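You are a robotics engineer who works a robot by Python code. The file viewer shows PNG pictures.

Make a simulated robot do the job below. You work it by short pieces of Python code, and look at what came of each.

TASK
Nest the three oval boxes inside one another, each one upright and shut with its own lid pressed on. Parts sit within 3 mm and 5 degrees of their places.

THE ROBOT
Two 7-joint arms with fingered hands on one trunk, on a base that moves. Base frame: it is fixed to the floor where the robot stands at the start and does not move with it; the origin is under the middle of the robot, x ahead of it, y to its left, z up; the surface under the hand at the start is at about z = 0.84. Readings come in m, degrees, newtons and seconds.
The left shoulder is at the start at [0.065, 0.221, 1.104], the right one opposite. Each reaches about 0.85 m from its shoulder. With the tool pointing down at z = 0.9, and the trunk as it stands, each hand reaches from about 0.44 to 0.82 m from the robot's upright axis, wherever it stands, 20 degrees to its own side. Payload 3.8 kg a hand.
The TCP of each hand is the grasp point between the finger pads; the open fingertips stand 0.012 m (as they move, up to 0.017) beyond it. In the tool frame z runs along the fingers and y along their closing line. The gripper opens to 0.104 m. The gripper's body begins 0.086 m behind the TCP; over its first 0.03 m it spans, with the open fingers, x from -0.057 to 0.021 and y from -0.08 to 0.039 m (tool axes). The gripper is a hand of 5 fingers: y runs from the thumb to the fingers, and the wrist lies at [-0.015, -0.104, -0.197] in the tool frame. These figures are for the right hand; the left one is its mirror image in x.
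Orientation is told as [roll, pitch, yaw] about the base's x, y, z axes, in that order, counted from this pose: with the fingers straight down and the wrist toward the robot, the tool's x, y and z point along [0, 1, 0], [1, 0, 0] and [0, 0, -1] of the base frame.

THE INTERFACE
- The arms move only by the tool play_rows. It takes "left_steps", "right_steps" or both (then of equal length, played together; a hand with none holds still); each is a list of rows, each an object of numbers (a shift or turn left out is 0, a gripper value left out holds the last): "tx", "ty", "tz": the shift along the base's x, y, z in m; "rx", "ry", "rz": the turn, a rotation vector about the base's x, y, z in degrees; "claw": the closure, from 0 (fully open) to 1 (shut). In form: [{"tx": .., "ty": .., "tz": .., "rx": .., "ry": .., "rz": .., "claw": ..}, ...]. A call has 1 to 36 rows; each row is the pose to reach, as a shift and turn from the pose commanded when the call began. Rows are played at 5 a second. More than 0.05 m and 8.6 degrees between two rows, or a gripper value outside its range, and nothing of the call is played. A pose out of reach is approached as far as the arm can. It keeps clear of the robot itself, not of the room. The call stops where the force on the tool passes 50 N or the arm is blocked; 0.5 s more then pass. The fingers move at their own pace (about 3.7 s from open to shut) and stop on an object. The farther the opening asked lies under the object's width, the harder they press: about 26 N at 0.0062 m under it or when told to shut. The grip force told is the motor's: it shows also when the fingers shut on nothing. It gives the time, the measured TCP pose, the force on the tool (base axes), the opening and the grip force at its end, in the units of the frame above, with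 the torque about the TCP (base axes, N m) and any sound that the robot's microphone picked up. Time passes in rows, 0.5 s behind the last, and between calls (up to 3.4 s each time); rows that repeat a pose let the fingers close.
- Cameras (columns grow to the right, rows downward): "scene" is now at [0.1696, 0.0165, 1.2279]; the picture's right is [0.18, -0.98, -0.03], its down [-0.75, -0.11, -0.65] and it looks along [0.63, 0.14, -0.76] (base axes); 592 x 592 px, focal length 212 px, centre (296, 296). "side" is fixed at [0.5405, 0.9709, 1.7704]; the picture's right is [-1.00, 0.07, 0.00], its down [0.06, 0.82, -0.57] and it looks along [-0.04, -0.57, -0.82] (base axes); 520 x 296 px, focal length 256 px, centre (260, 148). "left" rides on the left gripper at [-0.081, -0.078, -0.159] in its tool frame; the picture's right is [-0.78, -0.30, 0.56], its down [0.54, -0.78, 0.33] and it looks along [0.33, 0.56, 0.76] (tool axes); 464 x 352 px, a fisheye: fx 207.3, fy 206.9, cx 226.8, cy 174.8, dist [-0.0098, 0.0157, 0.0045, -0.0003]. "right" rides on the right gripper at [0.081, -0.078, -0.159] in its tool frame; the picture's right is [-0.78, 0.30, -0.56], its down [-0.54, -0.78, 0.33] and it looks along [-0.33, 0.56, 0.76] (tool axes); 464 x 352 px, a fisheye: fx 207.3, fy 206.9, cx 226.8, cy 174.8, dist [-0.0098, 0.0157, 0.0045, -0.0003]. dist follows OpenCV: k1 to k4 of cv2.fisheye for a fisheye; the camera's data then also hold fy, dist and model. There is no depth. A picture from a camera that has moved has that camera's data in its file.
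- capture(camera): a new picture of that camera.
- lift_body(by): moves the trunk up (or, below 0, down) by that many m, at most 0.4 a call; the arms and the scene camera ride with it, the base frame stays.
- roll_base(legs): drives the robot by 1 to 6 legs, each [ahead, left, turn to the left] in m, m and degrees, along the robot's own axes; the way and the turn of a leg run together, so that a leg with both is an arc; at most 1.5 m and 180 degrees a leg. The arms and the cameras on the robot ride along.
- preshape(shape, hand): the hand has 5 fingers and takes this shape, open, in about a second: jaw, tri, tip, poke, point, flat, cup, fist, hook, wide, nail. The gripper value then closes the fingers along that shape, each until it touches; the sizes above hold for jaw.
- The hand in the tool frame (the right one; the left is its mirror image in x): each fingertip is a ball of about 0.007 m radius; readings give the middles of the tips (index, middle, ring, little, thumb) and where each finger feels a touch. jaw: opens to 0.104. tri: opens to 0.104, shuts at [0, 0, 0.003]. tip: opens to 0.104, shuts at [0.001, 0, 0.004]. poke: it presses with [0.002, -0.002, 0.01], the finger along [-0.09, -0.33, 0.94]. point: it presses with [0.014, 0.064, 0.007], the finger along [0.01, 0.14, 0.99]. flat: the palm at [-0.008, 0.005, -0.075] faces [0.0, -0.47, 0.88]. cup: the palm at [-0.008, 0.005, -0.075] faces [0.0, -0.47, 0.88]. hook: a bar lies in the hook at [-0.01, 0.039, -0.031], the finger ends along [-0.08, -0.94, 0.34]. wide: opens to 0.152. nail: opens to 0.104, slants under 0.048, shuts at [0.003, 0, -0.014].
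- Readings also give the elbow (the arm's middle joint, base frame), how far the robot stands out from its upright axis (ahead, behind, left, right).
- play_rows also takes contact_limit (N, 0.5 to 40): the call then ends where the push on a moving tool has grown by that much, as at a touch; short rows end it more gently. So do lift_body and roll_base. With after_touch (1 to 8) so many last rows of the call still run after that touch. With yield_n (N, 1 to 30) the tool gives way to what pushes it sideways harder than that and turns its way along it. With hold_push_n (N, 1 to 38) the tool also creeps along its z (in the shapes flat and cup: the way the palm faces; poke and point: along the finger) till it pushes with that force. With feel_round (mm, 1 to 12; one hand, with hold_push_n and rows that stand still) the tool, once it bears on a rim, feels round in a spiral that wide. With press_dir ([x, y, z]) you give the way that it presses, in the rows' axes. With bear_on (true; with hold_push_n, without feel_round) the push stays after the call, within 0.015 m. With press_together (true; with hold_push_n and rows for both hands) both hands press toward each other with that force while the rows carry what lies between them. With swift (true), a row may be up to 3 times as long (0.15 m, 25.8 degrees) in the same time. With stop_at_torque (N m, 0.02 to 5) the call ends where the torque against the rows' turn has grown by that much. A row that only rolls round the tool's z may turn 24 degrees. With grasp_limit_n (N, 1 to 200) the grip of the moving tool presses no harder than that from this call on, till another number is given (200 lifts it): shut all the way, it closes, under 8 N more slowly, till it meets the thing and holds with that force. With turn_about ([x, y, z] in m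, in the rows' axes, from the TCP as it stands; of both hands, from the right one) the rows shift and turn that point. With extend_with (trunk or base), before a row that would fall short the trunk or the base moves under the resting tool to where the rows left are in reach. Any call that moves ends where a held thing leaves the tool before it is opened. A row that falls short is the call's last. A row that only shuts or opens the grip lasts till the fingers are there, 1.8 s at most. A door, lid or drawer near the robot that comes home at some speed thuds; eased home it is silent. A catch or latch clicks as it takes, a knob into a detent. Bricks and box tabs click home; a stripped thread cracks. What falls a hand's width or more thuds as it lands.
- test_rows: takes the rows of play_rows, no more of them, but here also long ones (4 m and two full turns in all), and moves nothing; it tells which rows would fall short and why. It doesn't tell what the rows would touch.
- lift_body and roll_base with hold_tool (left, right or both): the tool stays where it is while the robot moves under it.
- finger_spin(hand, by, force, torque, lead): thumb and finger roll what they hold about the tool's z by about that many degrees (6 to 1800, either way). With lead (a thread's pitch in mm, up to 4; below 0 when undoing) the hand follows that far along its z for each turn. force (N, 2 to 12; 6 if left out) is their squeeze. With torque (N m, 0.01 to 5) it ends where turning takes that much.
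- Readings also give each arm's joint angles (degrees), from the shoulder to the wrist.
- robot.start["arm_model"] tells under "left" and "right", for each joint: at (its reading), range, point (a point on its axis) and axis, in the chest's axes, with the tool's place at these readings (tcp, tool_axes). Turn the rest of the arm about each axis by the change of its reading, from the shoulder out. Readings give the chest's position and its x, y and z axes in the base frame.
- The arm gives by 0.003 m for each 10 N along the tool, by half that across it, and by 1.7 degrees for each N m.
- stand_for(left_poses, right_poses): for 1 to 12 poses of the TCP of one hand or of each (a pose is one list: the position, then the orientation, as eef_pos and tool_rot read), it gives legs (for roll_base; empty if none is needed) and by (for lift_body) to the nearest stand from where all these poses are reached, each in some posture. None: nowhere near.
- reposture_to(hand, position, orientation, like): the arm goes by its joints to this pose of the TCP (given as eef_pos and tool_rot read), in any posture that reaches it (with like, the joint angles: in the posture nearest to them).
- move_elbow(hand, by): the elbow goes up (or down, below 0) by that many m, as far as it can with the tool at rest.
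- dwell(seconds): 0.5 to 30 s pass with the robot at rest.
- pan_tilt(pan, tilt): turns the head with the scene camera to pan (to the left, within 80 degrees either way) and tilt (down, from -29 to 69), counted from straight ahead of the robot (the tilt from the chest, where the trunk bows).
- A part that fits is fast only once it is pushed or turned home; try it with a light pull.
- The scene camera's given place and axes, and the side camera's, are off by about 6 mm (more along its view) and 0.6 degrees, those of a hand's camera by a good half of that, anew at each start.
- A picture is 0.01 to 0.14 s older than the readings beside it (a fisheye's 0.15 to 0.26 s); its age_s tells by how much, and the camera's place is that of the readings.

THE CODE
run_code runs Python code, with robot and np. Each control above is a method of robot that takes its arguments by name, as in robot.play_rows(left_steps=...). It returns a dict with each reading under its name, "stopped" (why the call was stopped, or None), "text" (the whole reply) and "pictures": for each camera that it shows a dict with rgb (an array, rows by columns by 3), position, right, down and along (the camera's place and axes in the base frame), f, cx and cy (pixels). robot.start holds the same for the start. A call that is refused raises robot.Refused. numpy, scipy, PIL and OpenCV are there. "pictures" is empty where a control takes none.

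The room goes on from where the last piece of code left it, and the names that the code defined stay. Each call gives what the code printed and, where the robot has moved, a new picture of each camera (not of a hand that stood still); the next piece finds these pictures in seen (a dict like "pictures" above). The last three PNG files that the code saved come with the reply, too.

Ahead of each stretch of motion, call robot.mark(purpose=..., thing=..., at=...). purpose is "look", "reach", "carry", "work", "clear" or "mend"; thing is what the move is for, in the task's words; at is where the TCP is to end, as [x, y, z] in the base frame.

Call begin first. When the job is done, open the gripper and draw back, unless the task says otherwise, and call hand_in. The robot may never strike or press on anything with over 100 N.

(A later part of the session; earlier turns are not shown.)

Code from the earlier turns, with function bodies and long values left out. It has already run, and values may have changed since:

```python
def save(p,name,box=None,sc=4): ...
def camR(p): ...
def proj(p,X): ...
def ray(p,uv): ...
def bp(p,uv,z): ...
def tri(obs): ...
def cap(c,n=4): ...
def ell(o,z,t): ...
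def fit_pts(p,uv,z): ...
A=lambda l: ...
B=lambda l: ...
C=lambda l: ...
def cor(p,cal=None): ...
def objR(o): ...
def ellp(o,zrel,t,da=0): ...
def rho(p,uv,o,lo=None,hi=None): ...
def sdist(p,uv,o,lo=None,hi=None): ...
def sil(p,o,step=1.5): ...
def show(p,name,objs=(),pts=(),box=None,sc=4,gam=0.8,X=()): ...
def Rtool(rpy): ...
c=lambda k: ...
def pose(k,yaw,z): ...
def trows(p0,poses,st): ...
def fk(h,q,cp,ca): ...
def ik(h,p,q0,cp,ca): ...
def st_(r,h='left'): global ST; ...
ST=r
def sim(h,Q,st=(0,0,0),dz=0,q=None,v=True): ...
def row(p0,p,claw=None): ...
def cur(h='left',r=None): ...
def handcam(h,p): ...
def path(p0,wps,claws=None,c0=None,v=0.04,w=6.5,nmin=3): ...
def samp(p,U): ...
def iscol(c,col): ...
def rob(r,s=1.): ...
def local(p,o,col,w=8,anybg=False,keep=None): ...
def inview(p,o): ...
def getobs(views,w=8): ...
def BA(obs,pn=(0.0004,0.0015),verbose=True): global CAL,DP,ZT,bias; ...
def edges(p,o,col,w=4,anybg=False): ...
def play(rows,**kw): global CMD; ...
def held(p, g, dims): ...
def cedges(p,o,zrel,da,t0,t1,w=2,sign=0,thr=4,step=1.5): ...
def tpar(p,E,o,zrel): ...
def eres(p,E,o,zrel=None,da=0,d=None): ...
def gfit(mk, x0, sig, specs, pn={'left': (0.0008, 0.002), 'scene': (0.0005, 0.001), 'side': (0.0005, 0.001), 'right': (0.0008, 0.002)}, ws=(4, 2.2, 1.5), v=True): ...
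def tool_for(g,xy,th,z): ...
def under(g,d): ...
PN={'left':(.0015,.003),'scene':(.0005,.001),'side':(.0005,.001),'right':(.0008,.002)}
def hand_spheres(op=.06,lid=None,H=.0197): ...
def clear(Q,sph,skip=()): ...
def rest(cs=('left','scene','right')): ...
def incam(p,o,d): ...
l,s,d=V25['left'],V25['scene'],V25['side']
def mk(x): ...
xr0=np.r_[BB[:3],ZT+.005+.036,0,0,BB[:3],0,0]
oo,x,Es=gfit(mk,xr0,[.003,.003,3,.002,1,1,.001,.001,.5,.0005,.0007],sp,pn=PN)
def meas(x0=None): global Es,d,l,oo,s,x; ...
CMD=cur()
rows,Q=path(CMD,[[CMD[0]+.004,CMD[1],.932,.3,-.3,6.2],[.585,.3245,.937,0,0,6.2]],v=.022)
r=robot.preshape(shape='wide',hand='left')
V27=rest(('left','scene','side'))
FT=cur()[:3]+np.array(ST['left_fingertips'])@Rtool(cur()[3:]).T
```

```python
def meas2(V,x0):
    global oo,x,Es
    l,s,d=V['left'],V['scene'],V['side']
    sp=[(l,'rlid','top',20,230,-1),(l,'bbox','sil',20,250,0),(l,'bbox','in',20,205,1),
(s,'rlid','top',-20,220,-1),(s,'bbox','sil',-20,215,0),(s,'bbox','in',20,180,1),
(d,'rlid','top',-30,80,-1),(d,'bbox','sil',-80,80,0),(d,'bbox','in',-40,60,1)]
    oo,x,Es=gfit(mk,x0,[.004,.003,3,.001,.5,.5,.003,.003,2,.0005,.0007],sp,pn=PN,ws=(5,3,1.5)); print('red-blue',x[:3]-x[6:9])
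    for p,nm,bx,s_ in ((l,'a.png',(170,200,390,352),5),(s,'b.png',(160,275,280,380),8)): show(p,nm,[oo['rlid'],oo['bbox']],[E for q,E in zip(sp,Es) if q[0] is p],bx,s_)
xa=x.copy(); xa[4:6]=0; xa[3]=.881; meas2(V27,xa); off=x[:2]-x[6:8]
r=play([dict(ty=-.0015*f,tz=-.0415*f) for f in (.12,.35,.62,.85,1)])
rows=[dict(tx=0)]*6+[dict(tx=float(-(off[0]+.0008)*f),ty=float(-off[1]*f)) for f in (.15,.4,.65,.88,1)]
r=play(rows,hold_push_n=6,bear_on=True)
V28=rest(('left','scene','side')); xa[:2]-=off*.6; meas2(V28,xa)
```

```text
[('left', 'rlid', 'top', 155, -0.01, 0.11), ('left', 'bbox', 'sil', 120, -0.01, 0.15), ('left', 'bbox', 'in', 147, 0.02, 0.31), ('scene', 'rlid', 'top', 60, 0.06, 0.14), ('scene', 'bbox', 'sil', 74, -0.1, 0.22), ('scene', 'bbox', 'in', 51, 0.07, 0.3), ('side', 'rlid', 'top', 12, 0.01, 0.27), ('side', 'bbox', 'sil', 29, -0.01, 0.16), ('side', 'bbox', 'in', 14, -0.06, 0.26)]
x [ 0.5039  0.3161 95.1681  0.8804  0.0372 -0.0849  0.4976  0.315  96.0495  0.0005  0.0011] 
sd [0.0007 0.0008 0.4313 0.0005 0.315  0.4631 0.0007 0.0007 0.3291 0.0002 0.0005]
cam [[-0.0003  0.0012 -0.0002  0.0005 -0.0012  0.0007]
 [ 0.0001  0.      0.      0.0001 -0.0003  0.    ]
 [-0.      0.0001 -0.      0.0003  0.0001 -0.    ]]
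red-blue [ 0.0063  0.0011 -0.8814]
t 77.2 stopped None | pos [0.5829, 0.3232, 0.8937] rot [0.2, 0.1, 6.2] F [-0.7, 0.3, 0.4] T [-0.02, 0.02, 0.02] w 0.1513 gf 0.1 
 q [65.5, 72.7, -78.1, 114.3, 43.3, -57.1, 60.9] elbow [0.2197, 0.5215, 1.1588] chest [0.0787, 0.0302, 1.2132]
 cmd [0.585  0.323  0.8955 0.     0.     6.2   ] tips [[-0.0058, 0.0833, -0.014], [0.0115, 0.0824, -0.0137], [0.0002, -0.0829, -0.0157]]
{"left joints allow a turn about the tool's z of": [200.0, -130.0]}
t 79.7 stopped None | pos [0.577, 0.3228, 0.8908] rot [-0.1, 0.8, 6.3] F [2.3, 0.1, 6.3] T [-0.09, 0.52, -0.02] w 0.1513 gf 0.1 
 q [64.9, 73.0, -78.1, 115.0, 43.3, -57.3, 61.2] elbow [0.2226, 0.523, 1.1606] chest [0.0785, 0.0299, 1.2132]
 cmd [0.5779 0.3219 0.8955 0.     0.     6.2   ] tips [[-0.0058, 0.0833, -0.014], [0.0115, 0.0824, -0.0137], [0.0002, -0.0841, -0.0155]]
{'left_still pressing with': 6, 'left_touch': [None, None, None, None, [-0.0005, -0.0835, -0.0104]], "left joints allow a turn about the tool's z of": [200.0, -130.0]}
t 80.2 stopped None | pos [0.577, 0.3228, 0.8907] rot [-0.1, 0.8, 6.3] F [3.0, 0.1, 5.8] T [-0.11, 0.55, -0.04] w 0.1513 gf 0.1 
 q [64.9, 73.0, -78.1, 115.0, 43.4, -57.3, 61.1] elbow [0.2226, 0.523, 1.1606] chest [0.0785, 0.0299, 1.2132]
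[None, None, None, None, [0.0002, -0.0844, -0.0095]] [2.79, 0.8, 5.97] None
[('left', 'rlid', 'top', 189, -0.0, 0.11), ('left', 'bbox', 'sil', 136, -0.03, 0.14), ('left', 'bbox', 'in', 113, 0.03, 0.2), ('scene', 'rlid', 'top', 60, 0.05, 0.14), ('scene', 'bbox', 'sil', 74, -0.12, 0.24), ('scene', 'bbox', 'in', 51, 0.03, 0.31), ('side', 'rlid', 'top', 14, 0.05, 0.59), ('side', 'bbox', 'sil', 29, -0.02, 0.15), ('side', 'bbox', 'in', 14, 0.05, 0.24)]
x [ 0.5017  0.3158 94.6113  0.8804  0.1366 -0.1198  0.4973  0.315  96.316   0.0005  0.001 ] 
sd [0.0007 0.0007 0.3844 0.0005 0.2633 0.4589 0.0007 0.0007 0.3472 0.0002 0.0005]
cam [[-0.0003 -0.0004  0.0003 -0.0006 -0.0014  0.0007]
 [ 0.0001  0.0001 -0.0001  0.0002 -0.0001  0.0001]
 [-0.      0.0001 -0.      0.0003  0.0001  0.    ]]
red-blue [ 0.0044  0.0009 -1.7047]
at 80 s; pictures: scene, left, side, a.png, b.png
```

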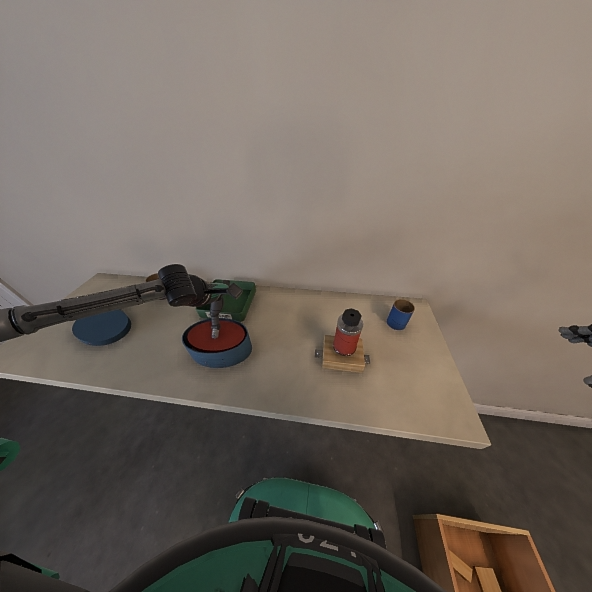

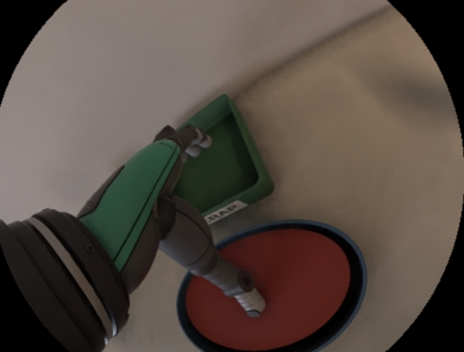

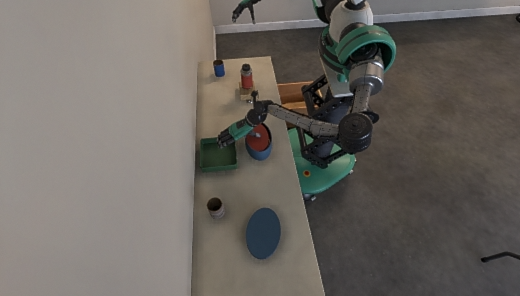

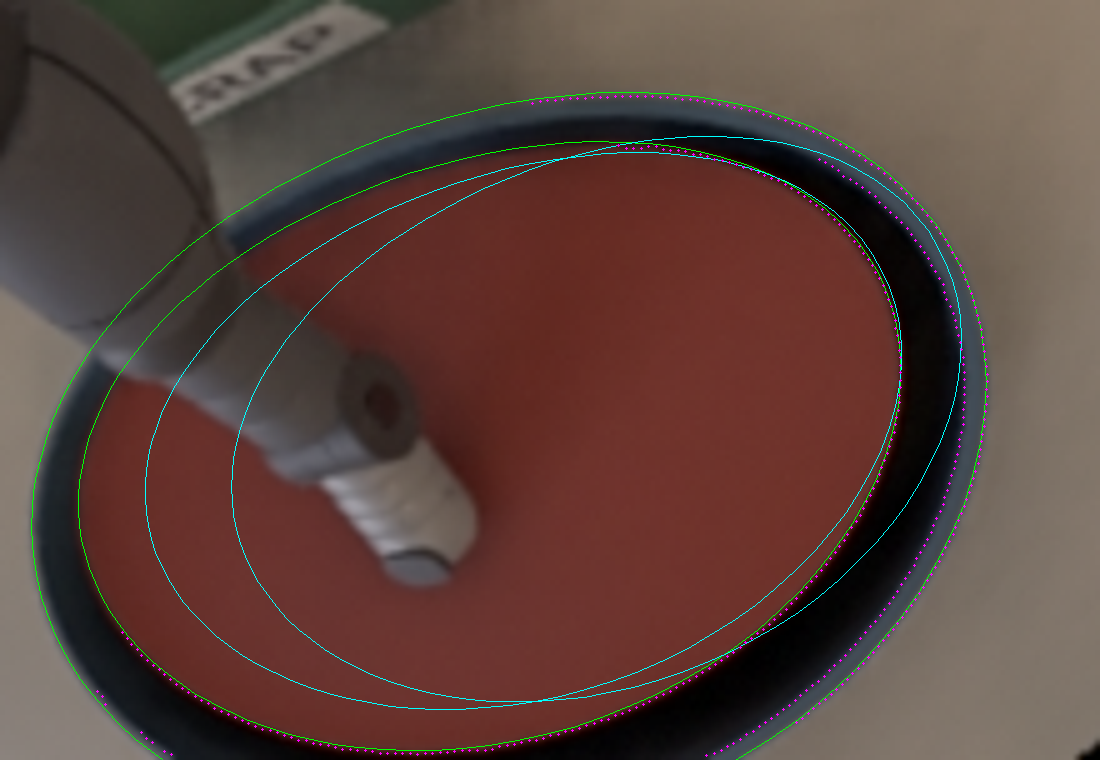

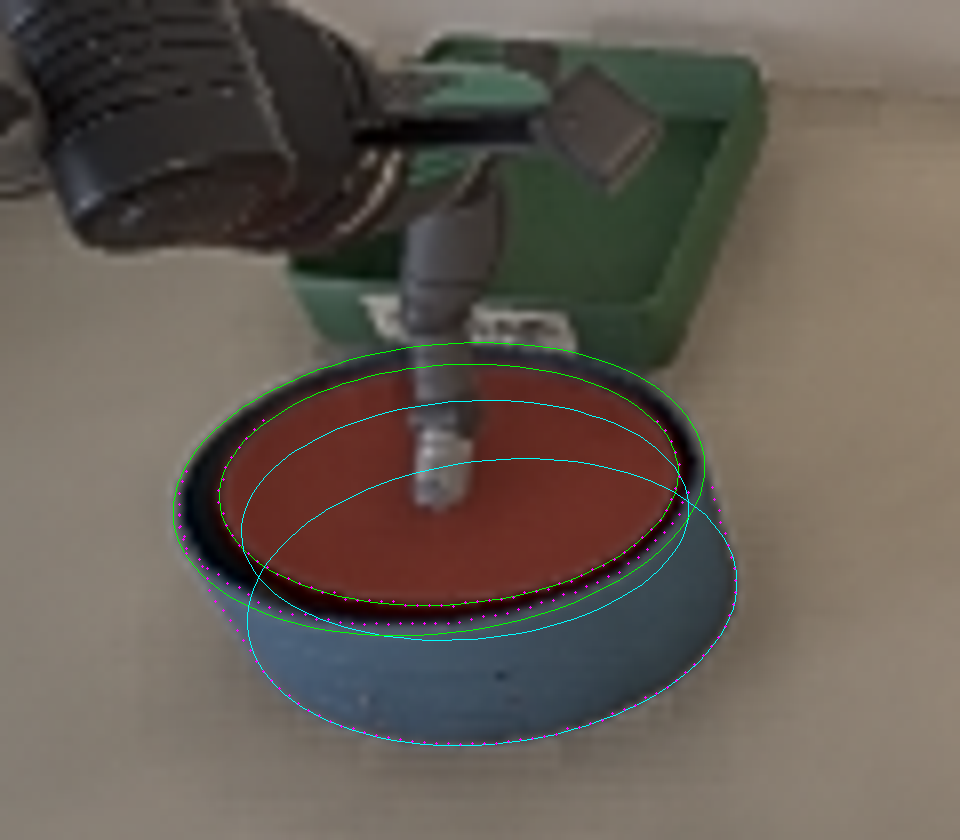

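```python
rows=[dict(tx=-.004*f,ty=-.0004*f) for f in (.1,.3,.55,.8,1)]
r=play(rows,hold_push_n=6,bear_on=True)
V29=rest(('left','scene','side')); xa=x.copy(); xa[0]-=.003; xa[4:6]=0; meas2(V29,xa)
```

```text
t 81.5 stopped None | pos [0.5737, 0.3224, 0.8895] rot [-0.1, 0.8, 6.4] F [2.1, 0.6, 6.9] T [-0.08, 0.57, 0.04] w 0.1513 gf 0.1 
 q [64.6, 73.6, -78.1, 115.9, 43.1, -57.4, 61.7] elbow [0.2177, 0.524, 1.1611] chest [0.0784, 0.0298, 1.2133]
 cmd [0.5739 0.3215 0.8955 0.     0.     6.2   ] tips [[-0.0058, 0.0833, -0.014], [0.0115, 0.0824, -0.0137], [0.0002, -0.0841, -0.0155]]
{'left_still pressing with': 6, 'left_touch': [None, None, None, None, [-0.0004, -0.0845, -0.0099]], "left joints allow a turn about the tool's z of": [200.0, -130.0]}
t 82.0 stopped None | pos [0.5737, 0.3225, 0.8893] rot [-0.1, 0.9, 6.4] F [3.3, 0.1, 5.9] T [-0.09, 0.53, 0.01] w 0.1513 gf 0.2 
 q [64.6, 73.6, -78.1, 115.8, 43.1, -57.4, 61.7] elbow [0.2177, 0.524, 1.1611] chest [0.0785, 0.0298, 1.2132]
[None, None, None, None, [0.0001, -0.0843, -0.0102]] [2.88, 0.35, 6.6] None
[('left', 'rlid', 'top', 189, -0.0, 0.1), ('left', 'bbox', 'sil', 143, -0.04, 0.16), ('left', 'bbox', 'in', 135, 0.02, 0.25), ('scene', 'rlid', 'top', 61, 0.03, 0.14), ('scene', 'bbox', 'sil', 74, -0.13, 0.24), ('scene', 'bbox', 'in', 51, 0.07, 0.31), ('side', 'rlid', 'top', 13, 0.07, 0.58), ('side', 'bbox', 'sil', 29, -0.02, 0.15), ('side', 'bbox', 'in', 14, 0.01, 0.21)]
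x [ 0.5017  0.316  94.5939  0.8803  0.0671 -0.0311  0.4975  0.3151 96.42    0.0006  0.001 ] 
sd [0.0007 0.0007 0.3817 0.0005 0.2602 0.4582 0.0007 0.0007 0.3288 0.0002 0.0005]
cam [[ 0.0008  0.0003 -0.     -0.0003 -0.0013  0.0006]
 [ 0.      0.     -0.0001  0.0001  0.      0.    ]
 [-0.      0.0001 -0.      0.0004  0.0002  0.    ]]
red-blue [ 0.0042  0.0009 -1.8262]
at 82 s; pictures: scene, left, side, a.png, b.png
```

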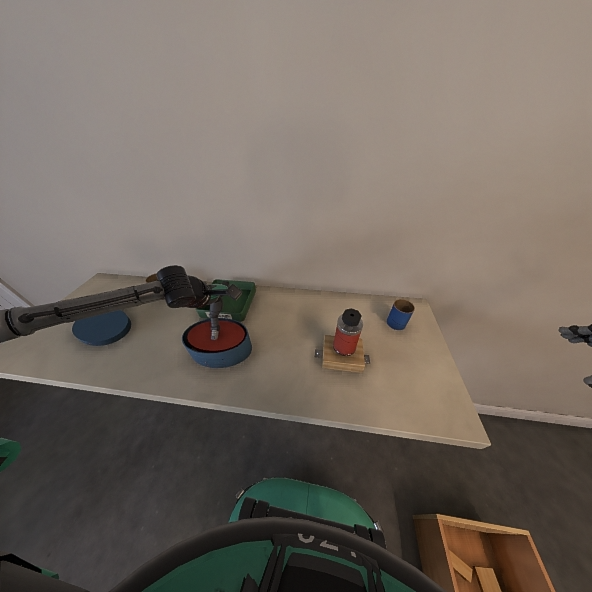

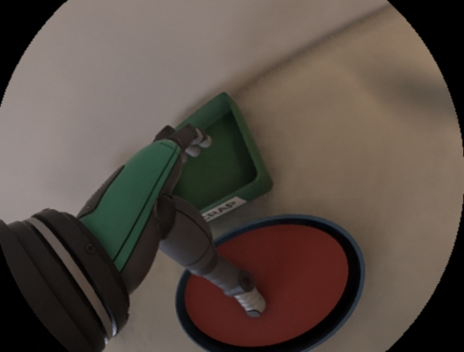

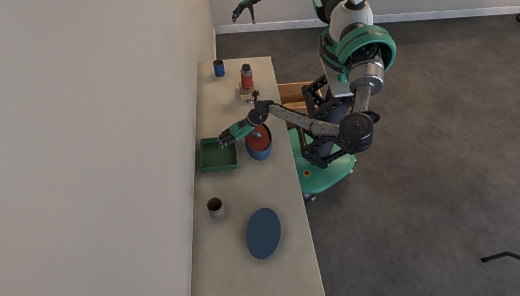

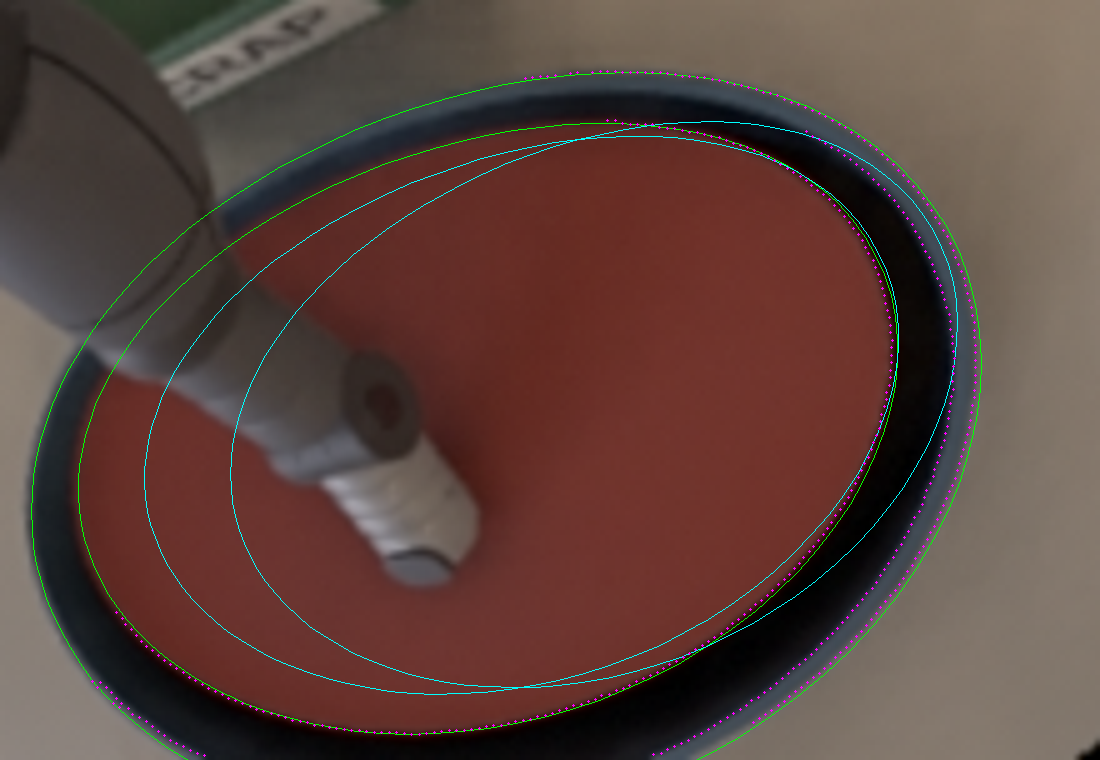

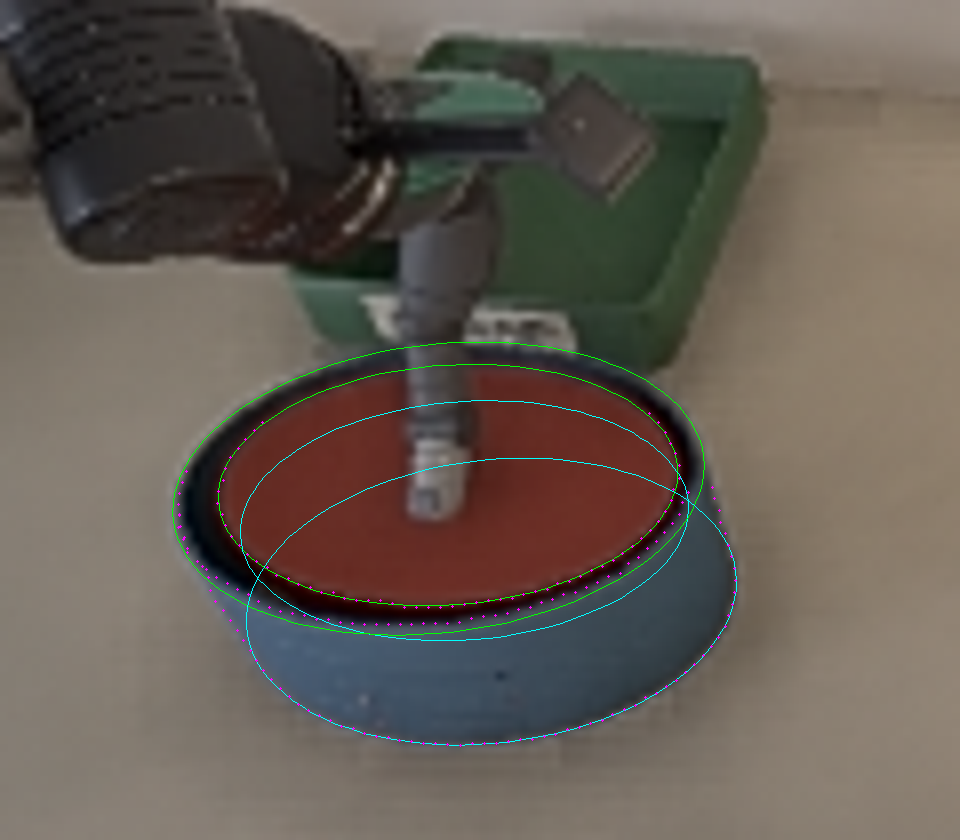

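```python
rows=[dict(tx=0)]*4+[dict(tx=-.0035*f,ty=-.0003*f) for f in (.1,.25,.45,.65,.85,1)]
r=play(rows,hold_push_n=14,bear_on=True)
V30=rest(('left','scene','side')); xa=x.copy(); xa[0]-=.002; xa[4:6]=0; meas2(V30,xa)
```

```text
t 84.3 stopped None | pos [0.5705, 0.3217, 0.887] rot [-0.1, 1.8, 6.2] F [6.0, 1.5, 13.3] T [-0.09, 1.2, 0.0] w 0.1513 gf 0.2 
 q [64.4, 73.5, -78.0, 115.6, 44.0, -57.6, 61.1] elbow [0.2181, 0.5236, 1.1607] chest [0.0778, 0.0297, 1.2129]
 cmd [0.5704 0.3212 0.8955 0.     0.     6.2   ] tips [[-0.0058, 0.0833, -0.014], [0.0115, 0.0824, -0.0137], [0.0004, -0.0839, -0.0156]]
{'left_still pressing with': 14, 'left_touch': [None, None, None, None, [-0.0004, -0.084, -0.011]], "left joints allow a turn about the tool's z of": [200.0, -130.0]}
t 84.8 stopped None | pos [0.5705, 0.3217, 0.887] rot [-0.1, 1.8, 6.2] F [5.9, 0.7, 14.0] T [-0.12, 1.21, -0.02] w 0.1513 gf 0.0 
 q [64.4, 73.5, -78.0, 115.6, 44.0, -57.6, 61.1] elbow [0.2181, 0.5236, 1.1607] chest [0.0779, 0.0297, 1.2129]
[None, None, None, None, [0.0004, -0.0837, -0.0114]] [5.63, 1.29, 13.71] None
[('left', 'rlid', 'top', 189, -0.0, 0.11), ('left', 'bbox', 'sil', 142, -0.02, 0.13), ('left', 'bbox', 'in', 149, 0.0, 0.38), ('scene', 'rlid', 'top', 61, 0.01, 0.14), ('scene', 'bbox', 'sil', 75, -0.13, 0.29), ('scene', 'bbox', 'in', 51, 0.04, 0.26), ('side', 'rlid', 'top', 14, 0.14, 0.64), ('side', 'bbox', 'sil', 29, -0.01, 0.15), ('side', 'bbox', 'in', 14, 0.06, 0.3)]
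x [ 0.5008  0.3157 94.4527  0.8803 -0.0295 -0.0016  0.4972  0.315  96.1093  0.0007  0.001 ] 
sd [0.0007 0.0008 0.3853 0.0005 0.2615 0.4581 0.0007 0.0007 0.3179 0.0002 0.0005]
cam [[-0.0007 -0.0009 -0.0003 -0.0006 -0.0011  0.0006]
 [ 0.      0.0001 -0.0001  0.0002 -0.      0.0001]
 [-0.      0.0001 -0.      0.0004  0.0002  0.    ]]
red-blue [ 0.0035  0.0007 -1.6566]
at 85 s; pictures: scene, side, a.png, b.png
```

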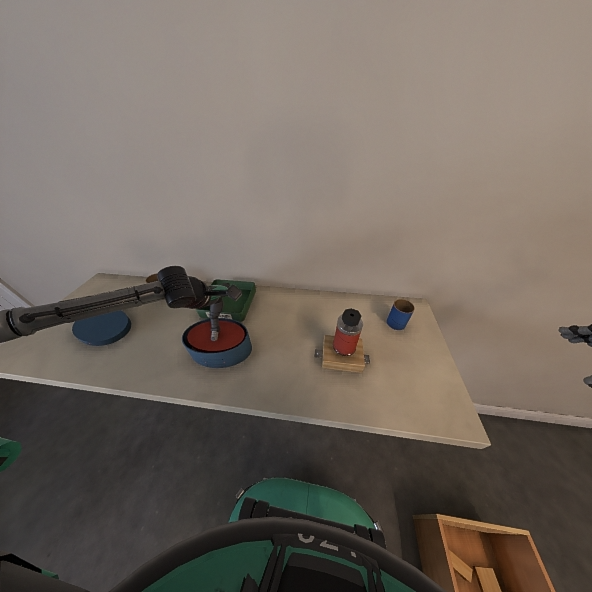

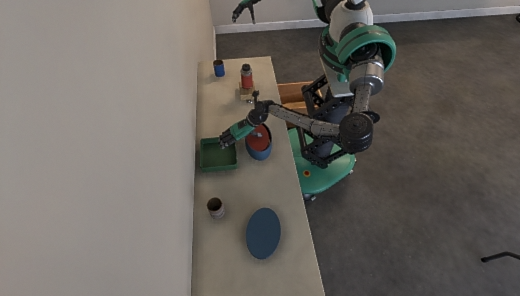

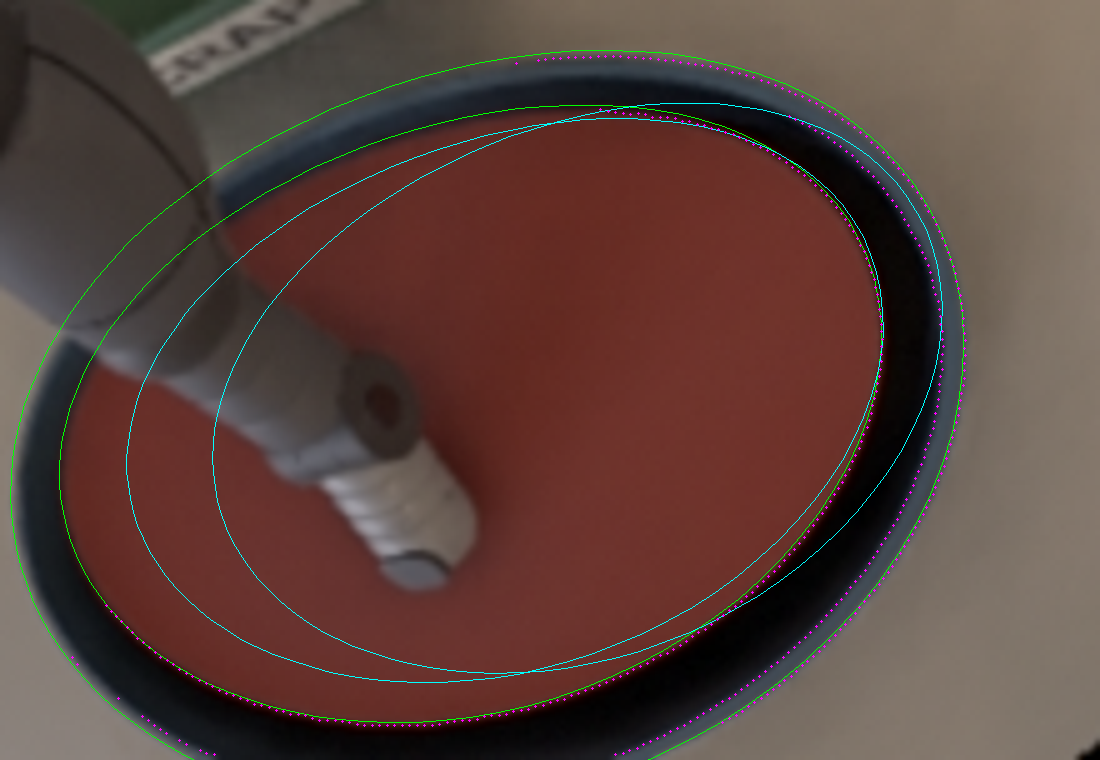

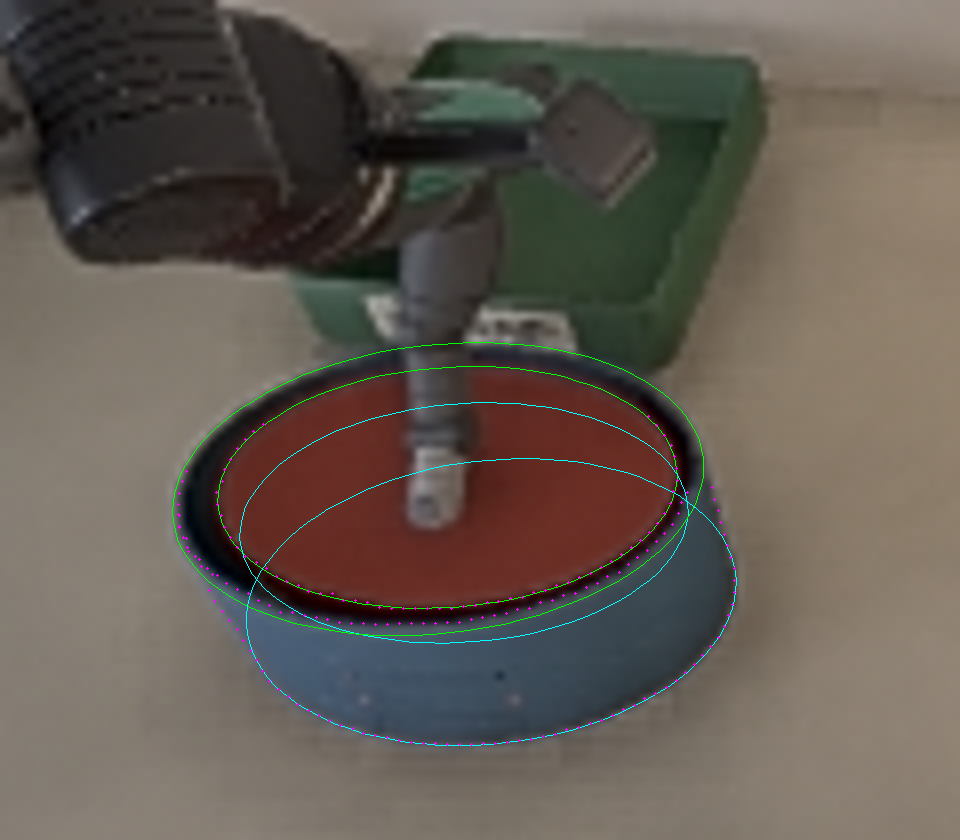

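```python
rows=[dict(tx=-.005*f,ty=-.0003*f) for f in (.25,.7,1)]
r=play(rows,hold_push_n=15,bear_on=True)
V31=rest(('left','scene','side')); xa=x.copy(); xa[0]-=.002; xa[4:6]=0; meas2(V31,xa)
```

```text
t 85.8 stopped None | pos [0.5654, 0.3205, 0.8867] rot [-0.1, 1.9, 6.2] F [6.8, 1.5, 14.9] T [-0.16, 1.39, -0.05] w 0.1513 gf 0.0 
 q [64.1, 74.1, -78.0, 116.6, 43.8, -57.7, 61.5] elbow [0.2129, 0.5226, 1.1643] chest [0.0779, 0.0297, 1.2129]
 cmd [0.5654 0.3209 0.8955 0.     0.     6.2   ] tips [[-0.0058, 0.0833, -0.014], [0.0115, 0.0824, -0.0137], [0.0004, -0.0839, -0.0156]]
{'left_still pressing with': 15, 'left_touch': [None, None, None, None, [0.0001, -0.0839, -0.0105]], "left joints allow a turn about the tool's z of": [200.0, -120.0]}
t 86.3 stopped None | pos [0.5653, 0.3205, 0.8867] rot [-0.1, 1.9, 6.2] F [6.2, 0.8, 15.5] T [-0.12, 1.34, -0.04] w 0.1513 gf 0.1 
 q [64.1, 74.1, -78.0, 116.6, 43.9, -57.7, 61.5] elbow [0.2129, 0.5226, 1.1643] chest [0.0779, 0.0297, 1.2129]
[None, None, None, None, [-0.0001, -0.0842, -0.0115]] [6.61, 1.01, 15.04] None
[('left', 'rlid', 'top', 188, 0.0, 0.12), ('left', 'bbox', 'sil', 163, -0.06, 0.19), ('left', 'bbox', 'in', 160, 0.04, 0.22), ('scene', 'rlid', 'top', 61, 0.0, 0.11), ('scene', 'bbox', 'sil', 73, -0.14, 0.27), ('scene', 'bbox', 'in', 51, 0.07, 0.29), ('side', 'rlid', 'top', 12, 0.04, 0.68), ('side', 'bbox', 'sil', 29, -0.04, 0.16), ('side', 'bbox', 'in', 13, 0.09, 0.43)]
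x [ 0.5001  0.3156 94.4061  0.8804  0.0295 -0.0118  0.4973  0.315  96.3509  0.0007  0.0009] 
sd [0.0007 0.0008 0.3859 0.0005 0.2586 0.4587 0.0007 0.0007 0.3051 0.0002 0.0005]
cam [[-0.0001 -0.0003  0.001  -0.001  -0.0014  0.0007]
 [ 0.      0.0001 -0.0001  0.0002 -0.      0.0001]
 [-0.      0.0001 -0.      0.0003  0.0001  0.    ]]
red-blue [ 0.0029  0.0006 -1.9448]
at 86 s; pictures: scene, left, side, a.png, b.png
```

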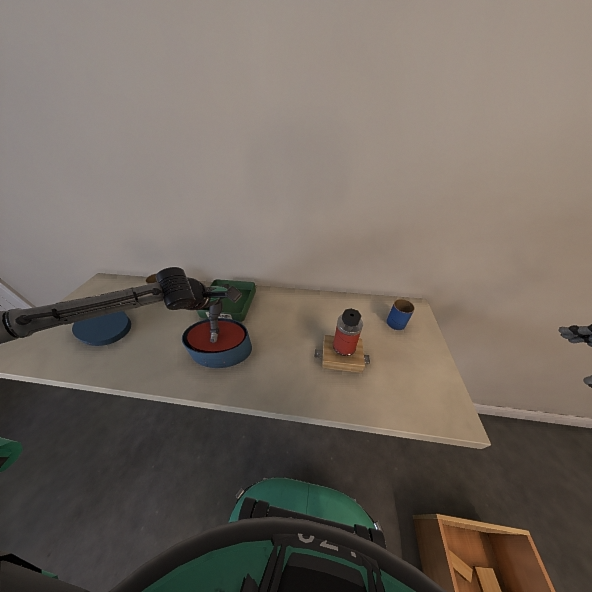

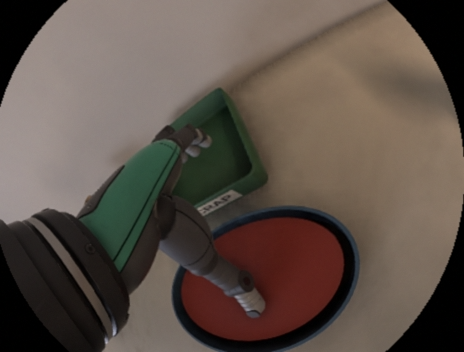

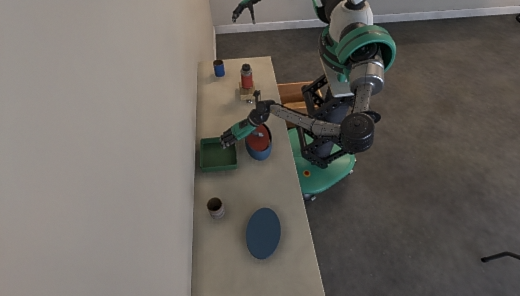

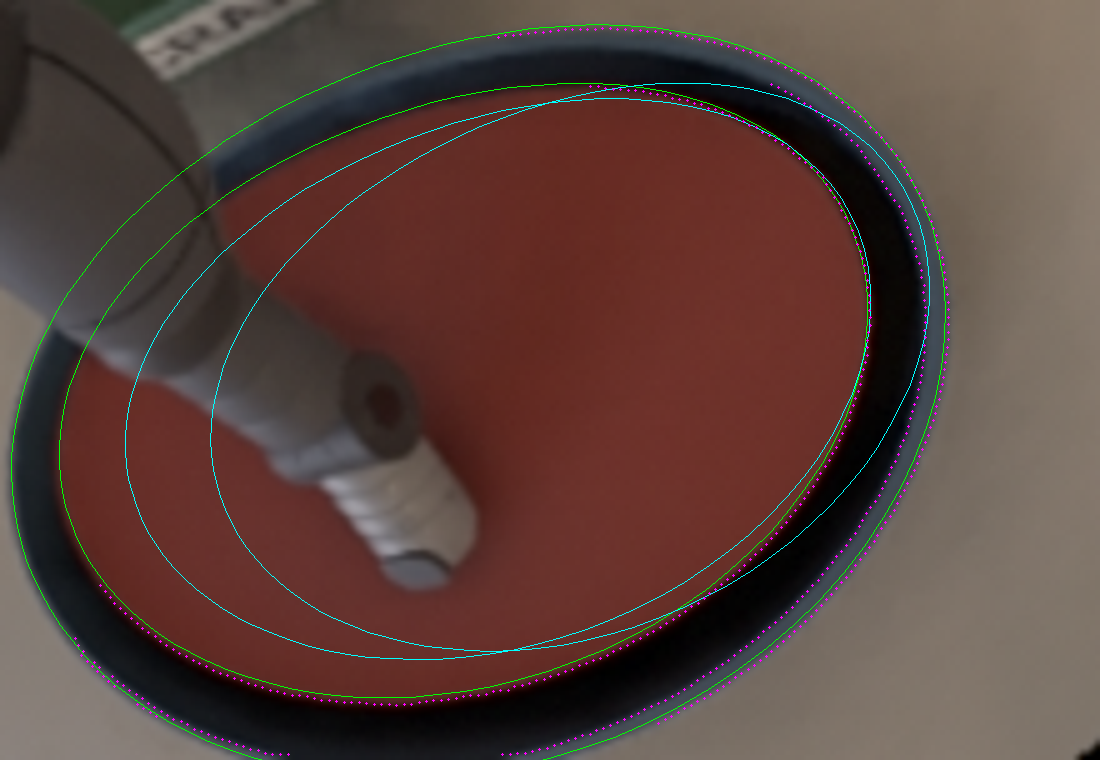

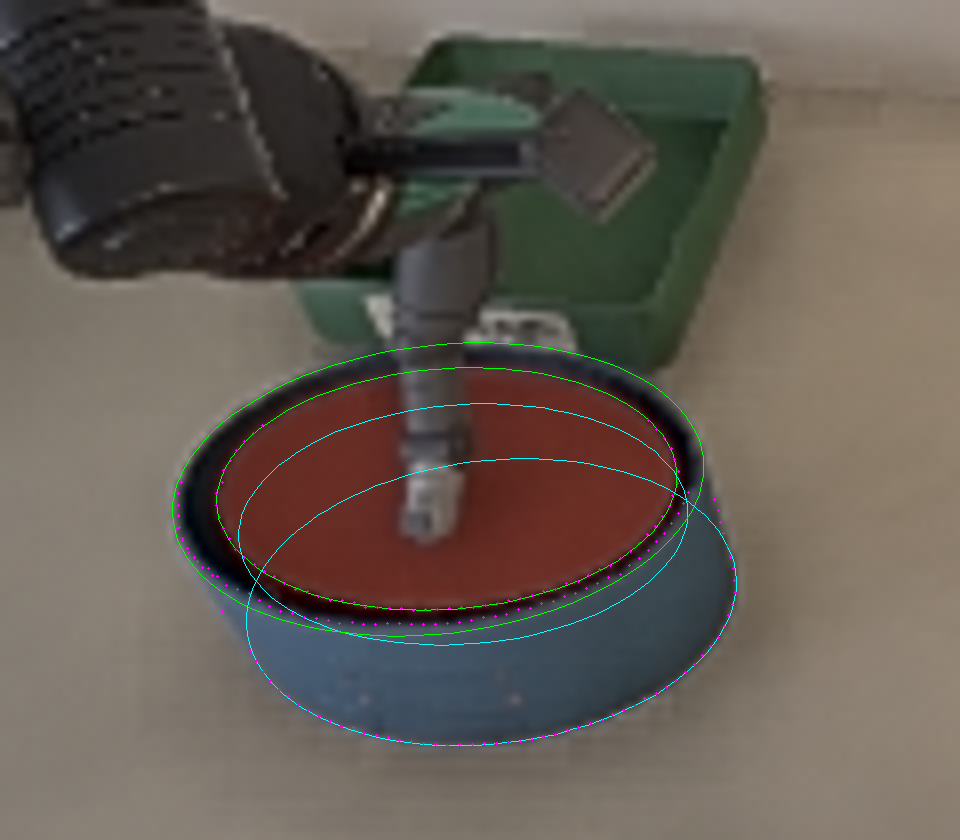

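```python
th=cur()[:3]+Rtool(cur()[3:])@ST['left_fingertips'][4]; print(th)
dx,dy=0.507-th[0],0.364-th[1]
r=play([dict(tz=.008,tx=.001),dict(tz=.017,tx=dx*.25,ty=dy*.2,ry=-1),dict(tz=.021,tx=dx*.6,ty=dy*.6,ry=-2),dict(tz=.02,tx=dx*.92,ty=dy*.92,ry=-3),dict(tz=.017,tx=dx,ty=dy,ry=-3)])
th=cur()[:3]+Rtool(cur()[3:])@ST['left_fingertips'][4]; print(th)
if abs(th[0]-.507)<.004 and .906<th[2]<.916:
    rows=[dict(tx=0)]*6+[dict(tx=-.0052*f,ty=-.0006*f) for f in (.12,.35,.6,.85,1)]
    r=play(rows,hold_push_n=18,press_dir=[0,0,-1],bear_on=True)
    V32=rest(('left','scene','side')); xa=x.copy(); xa[0]-=.0015; xa[2]+=1.5; xa[4:6]=0; meas2(V32,xa)
```

```text
[0.4824 0.3119 0.9051]
t 87.8 stopped None | pos [0.5885, 0.3729, 0.8966] rot [-0.6, -2.9, 6.5] F [0.0, 0.3, 1.3] T [-0.04, 0.13, 0.07] w 0.1513 gf 0.1 
 q [63.0, 79.0, -76.5, 112.3, 44.6, -48.3, 56.9] elbow [0.1953, 0.5316, 1.1705] chest [0.0784, 0.03, 1.2147]
 cmd [ 0.59    0.373   0.9125 -0.3243 -2.9824  6.2084] tips [[-0.0058, 0.0833, -0.014], [0.0115, 0.0824, -0.0137], [0.0001, -0.0832, -0.0159]]
{'left_touch': [None, None, None, None, [0.0004, -0.0835, -0.0093]], "left joints allow a turn about the tool's z of": [190.0, -140.0]}
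[0.5051 0.3637 0.9083]
t 90.3 stopped None | pos [0.5849, 0.3721, 0.8898] rot [-0.9, -0.9, 5.9] F [5.5, 1.9, 17.0] T [-0.15, 1.43, -0.08] w 0.1513 gf 0.1 
 q [62.8, 78.2, -76.4, 111.3, 47.0, -49.0, 54.8] elbow [0.1985, 0.531, 1.1689] chest [0.0779, 0.0296, 1.2136]
 cmd [ 0.5848  0.3724  0.9125 -0.3243 -2.9824  6.2084] tips [[-0.0058, 0.0833, -0.014], [0.0115, 0.0824, -0.0137], [0.0006, -0.0832, -0.0159]]
{'left_still pressing with': 18, 'left_touch': [None, None, None, None, [0.0001, -0.0838, -0.0109]], "left joints allow a turn about the tool's z of": [190.0, -140.0]}
t 90.9 stopped None | pos [0.585, 0.3721, 0.8899] rot [-0.9, -1.2, 6.1] F [5.6, 2.2, 17.6] T [-0.17, 1.49, -0.11] w 0.1513 gf 0.0 
 q [62.8, 78.3, -76.4, 111.3, 46.9, -48.9, 54.9] elbow [0.1985, 0.531, 1.1689] chest [0.0778, 0.0297, 1.2137]
[None, None, None, None, [0.0002, -0.084, -0.0111]] [5.37, 1.75, 17.24] None
[('left', 'rlid', 'top', 173, -0.01, 0.15), ('left', 'bbox', 'sil', 93, -0.19, 0.21), ('left', 'bbox', 'in', 132, 0.18, 0.29), ('scene', 'rlid', 'top', 61, 0.01, 0.12), ('scene', 'bbox', 'sil', 74, -0.11, 0.22), ('scene', 'bbox', 'in', 51, 0.11, 0.33), ('side', 'rlid', 'top', 11, -0.12, 0.57), ('side', 'bbox', 'sil', 26, -0.04, 0.15), ('side', 'bbox', 'in', 16, 0.17, 0.34)]
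x [ 0.4994  0.3151 94.587   0.8805 -0.076   0.0157  0.4973  0.3151 95.8971  0.0005  0.0009] 
sd [0.0007 0.0007 0.3873 0.0005 0.3097 0.438  0.0007 0.0007 0.327  0.0002 0.0005]
cam [[ 0.0003  0.001   0.0014  0.0001 -0.0009  0.0009]
 [ 0.0001  0.     -0.      0.0001 -0.0001  0.    ]
 [-0.      0.0001 -0.      0.0003  0.0002  0.    ]]
red-blue [ 0.0022  0.     -1.3101]
at 91 s; pictures: scene, left, side, a.png, b.png
```

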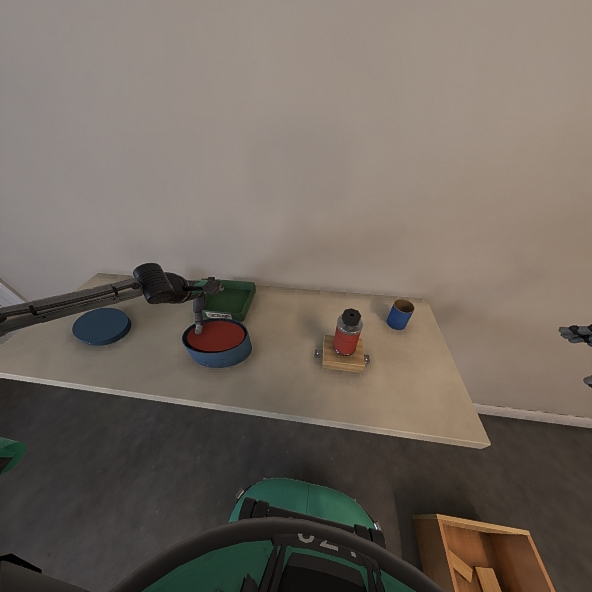

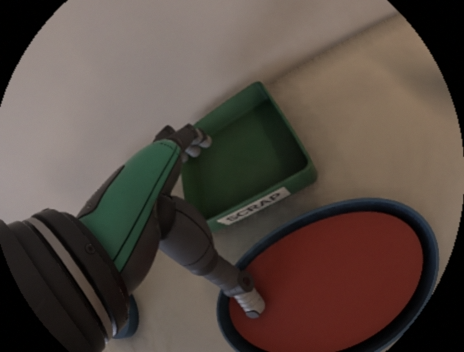

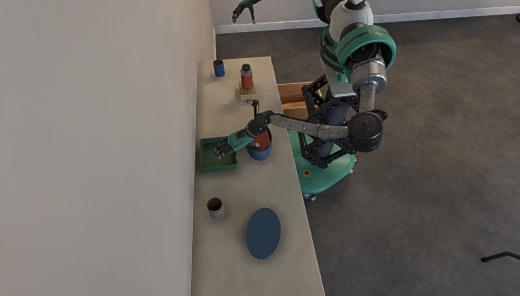

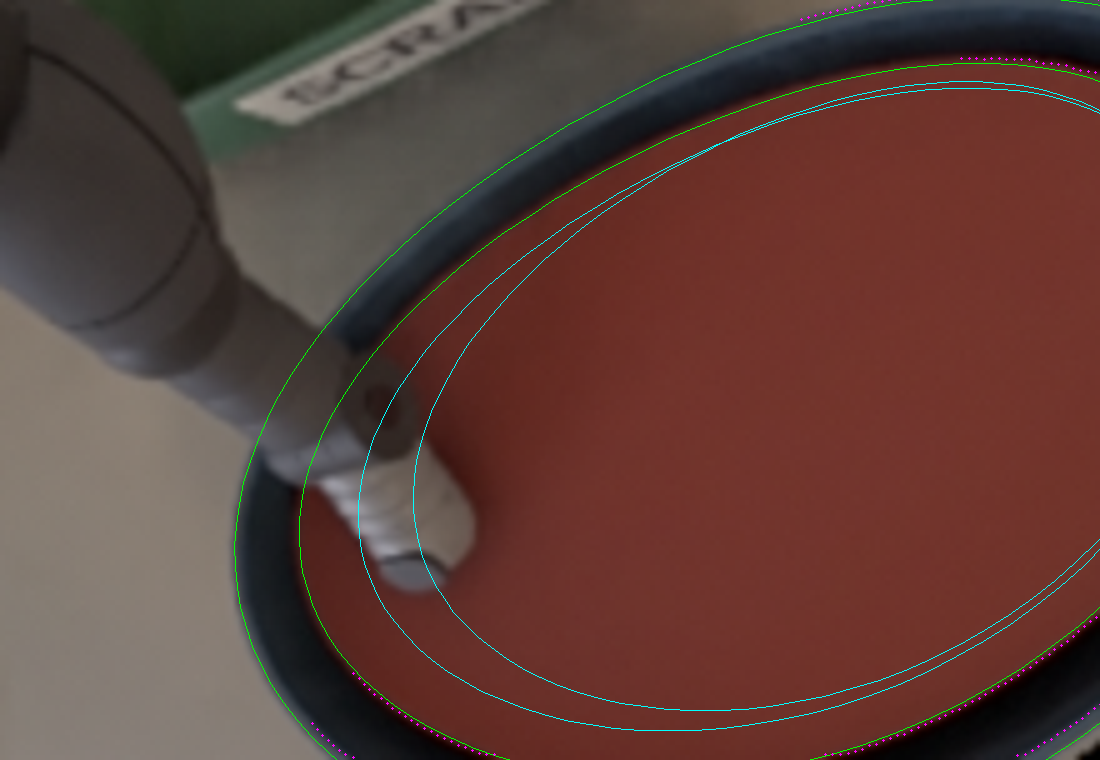

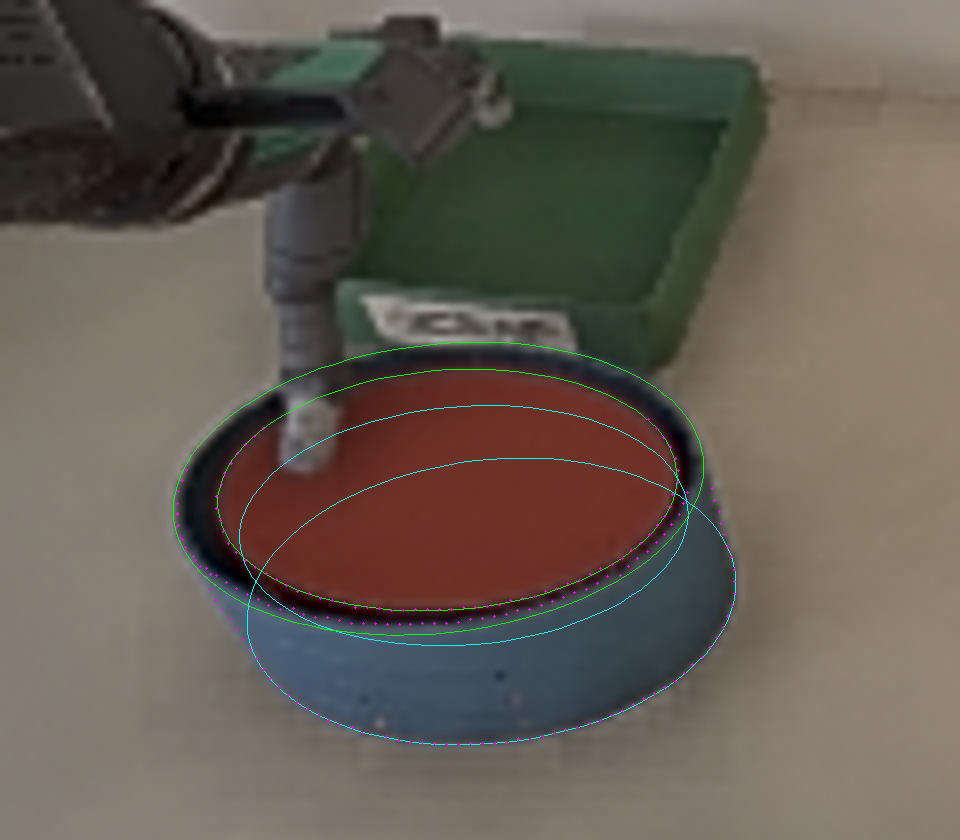

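```python
rows=[dict(tx=-.005*f,ty=.0005*f) for f in (.2,.5,.8,1)]
r=play(rows,hold_push_n=18,press_dir=[0,0,-1],bear_on=True)
V33=rest(('left','scene','side')); xa=x.copy(); xa[0]-=.001; xa[2]+=1; xa[4:6]=0; meas2(V33,xa)
```

```text
t 92.0 stopped None | pos [0.5822, 0.372, 0.8904] rot [-0.9, -1.1, 6.0] F [7.2, 0.9, 18.7] T [-0.16, 1.49, -0.03] w 0.1513 gf 0.1 
 q [62.5, 79.0, -76.4, 112.2, 46.7, -48.9, 55.5] elbow [0.1936, 0.5313, 1.1711] chest [0.078, 0.0295, 1.2137]
 cmd [ 0.5798  0.3729  0.9125 -0.3243 -2.9824  6.2084] tips [[-0.0058, 0.0833, -0.014], [0.0115, 0.0824, -0.0137], [-0.0005, -0.0842, -0.0163]]
{'left_still pressing with': 18, 'left_touch': [None, None, None, None, [-0.0013, -0.0841, -0.0114]], "left joints allow a turn about the tool's z of": [190.0, -140.0]}
t 92.5 stopped None | pos [0.5821, 0.3717, 0.8904] rot [-0.9, -1.1, 6.0] F [7.7, 1.4, 16.8] T [-0.16, 1.56, -0.03] w 0.1513 gf 0.1 
 q [62.5, 79.0, -76.3, 112.2, 46.6, -48.9, 55.5] elbow [0.1944, 0.5321, 1.1703] chest [0.0781, 0.0294, 1.2137]
[None, None, None, None, [-0.001, -0.0836, -0.0113]] [7.17, 1.23, 17.41] None
[('left', 'rlid', 'top', 213, -0.03, 0.23), ('left', 'bbox', 'sil', 152, -0.29, 0.22), ('left', 'bbox', 'in', 143, 0.34, 0.27), ('scene', 'rlid', 'top', 61, 0.02, 0.15), ('scene', 'bbox', 'sil', 76, -0.12, 0.22), ('scene', 'bbox', 'in', 51, 0.08, 0.29), ('side', 'rlid', 'top', 11, -0.18, 0.58), ('side', 'bbox', 'sil', 27, -0.04, 0.16), ('side', 'bbox', 'in', 17, 0.23, 0.42)]
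x [ 0.4992  0.3148 94.7718  0.8805 -0.1331 -0.1059  0.4972  0.315  96.2498  0.0006  0.0007] 
sd [0.0007 0.0007 0.341  0.0005 0.3124 0.4411 0.0007 0.0007 0.3161 0.0002 0.0004]
cam [[-0.0006 -0.0003  0.0005 -0.0002 -0.0014  0.0008]
 [ 0.0001  0.0001 -0.0001  0.0001 -0.0001  0.    ]
 [-0.      0.0001 -0.      0.0003  0.0001  0.    ]]
red-blue [ 0.002  -0.0002 -1.478 ]
at 93 s; pictures: scene, left, side, a.png, b.png
```

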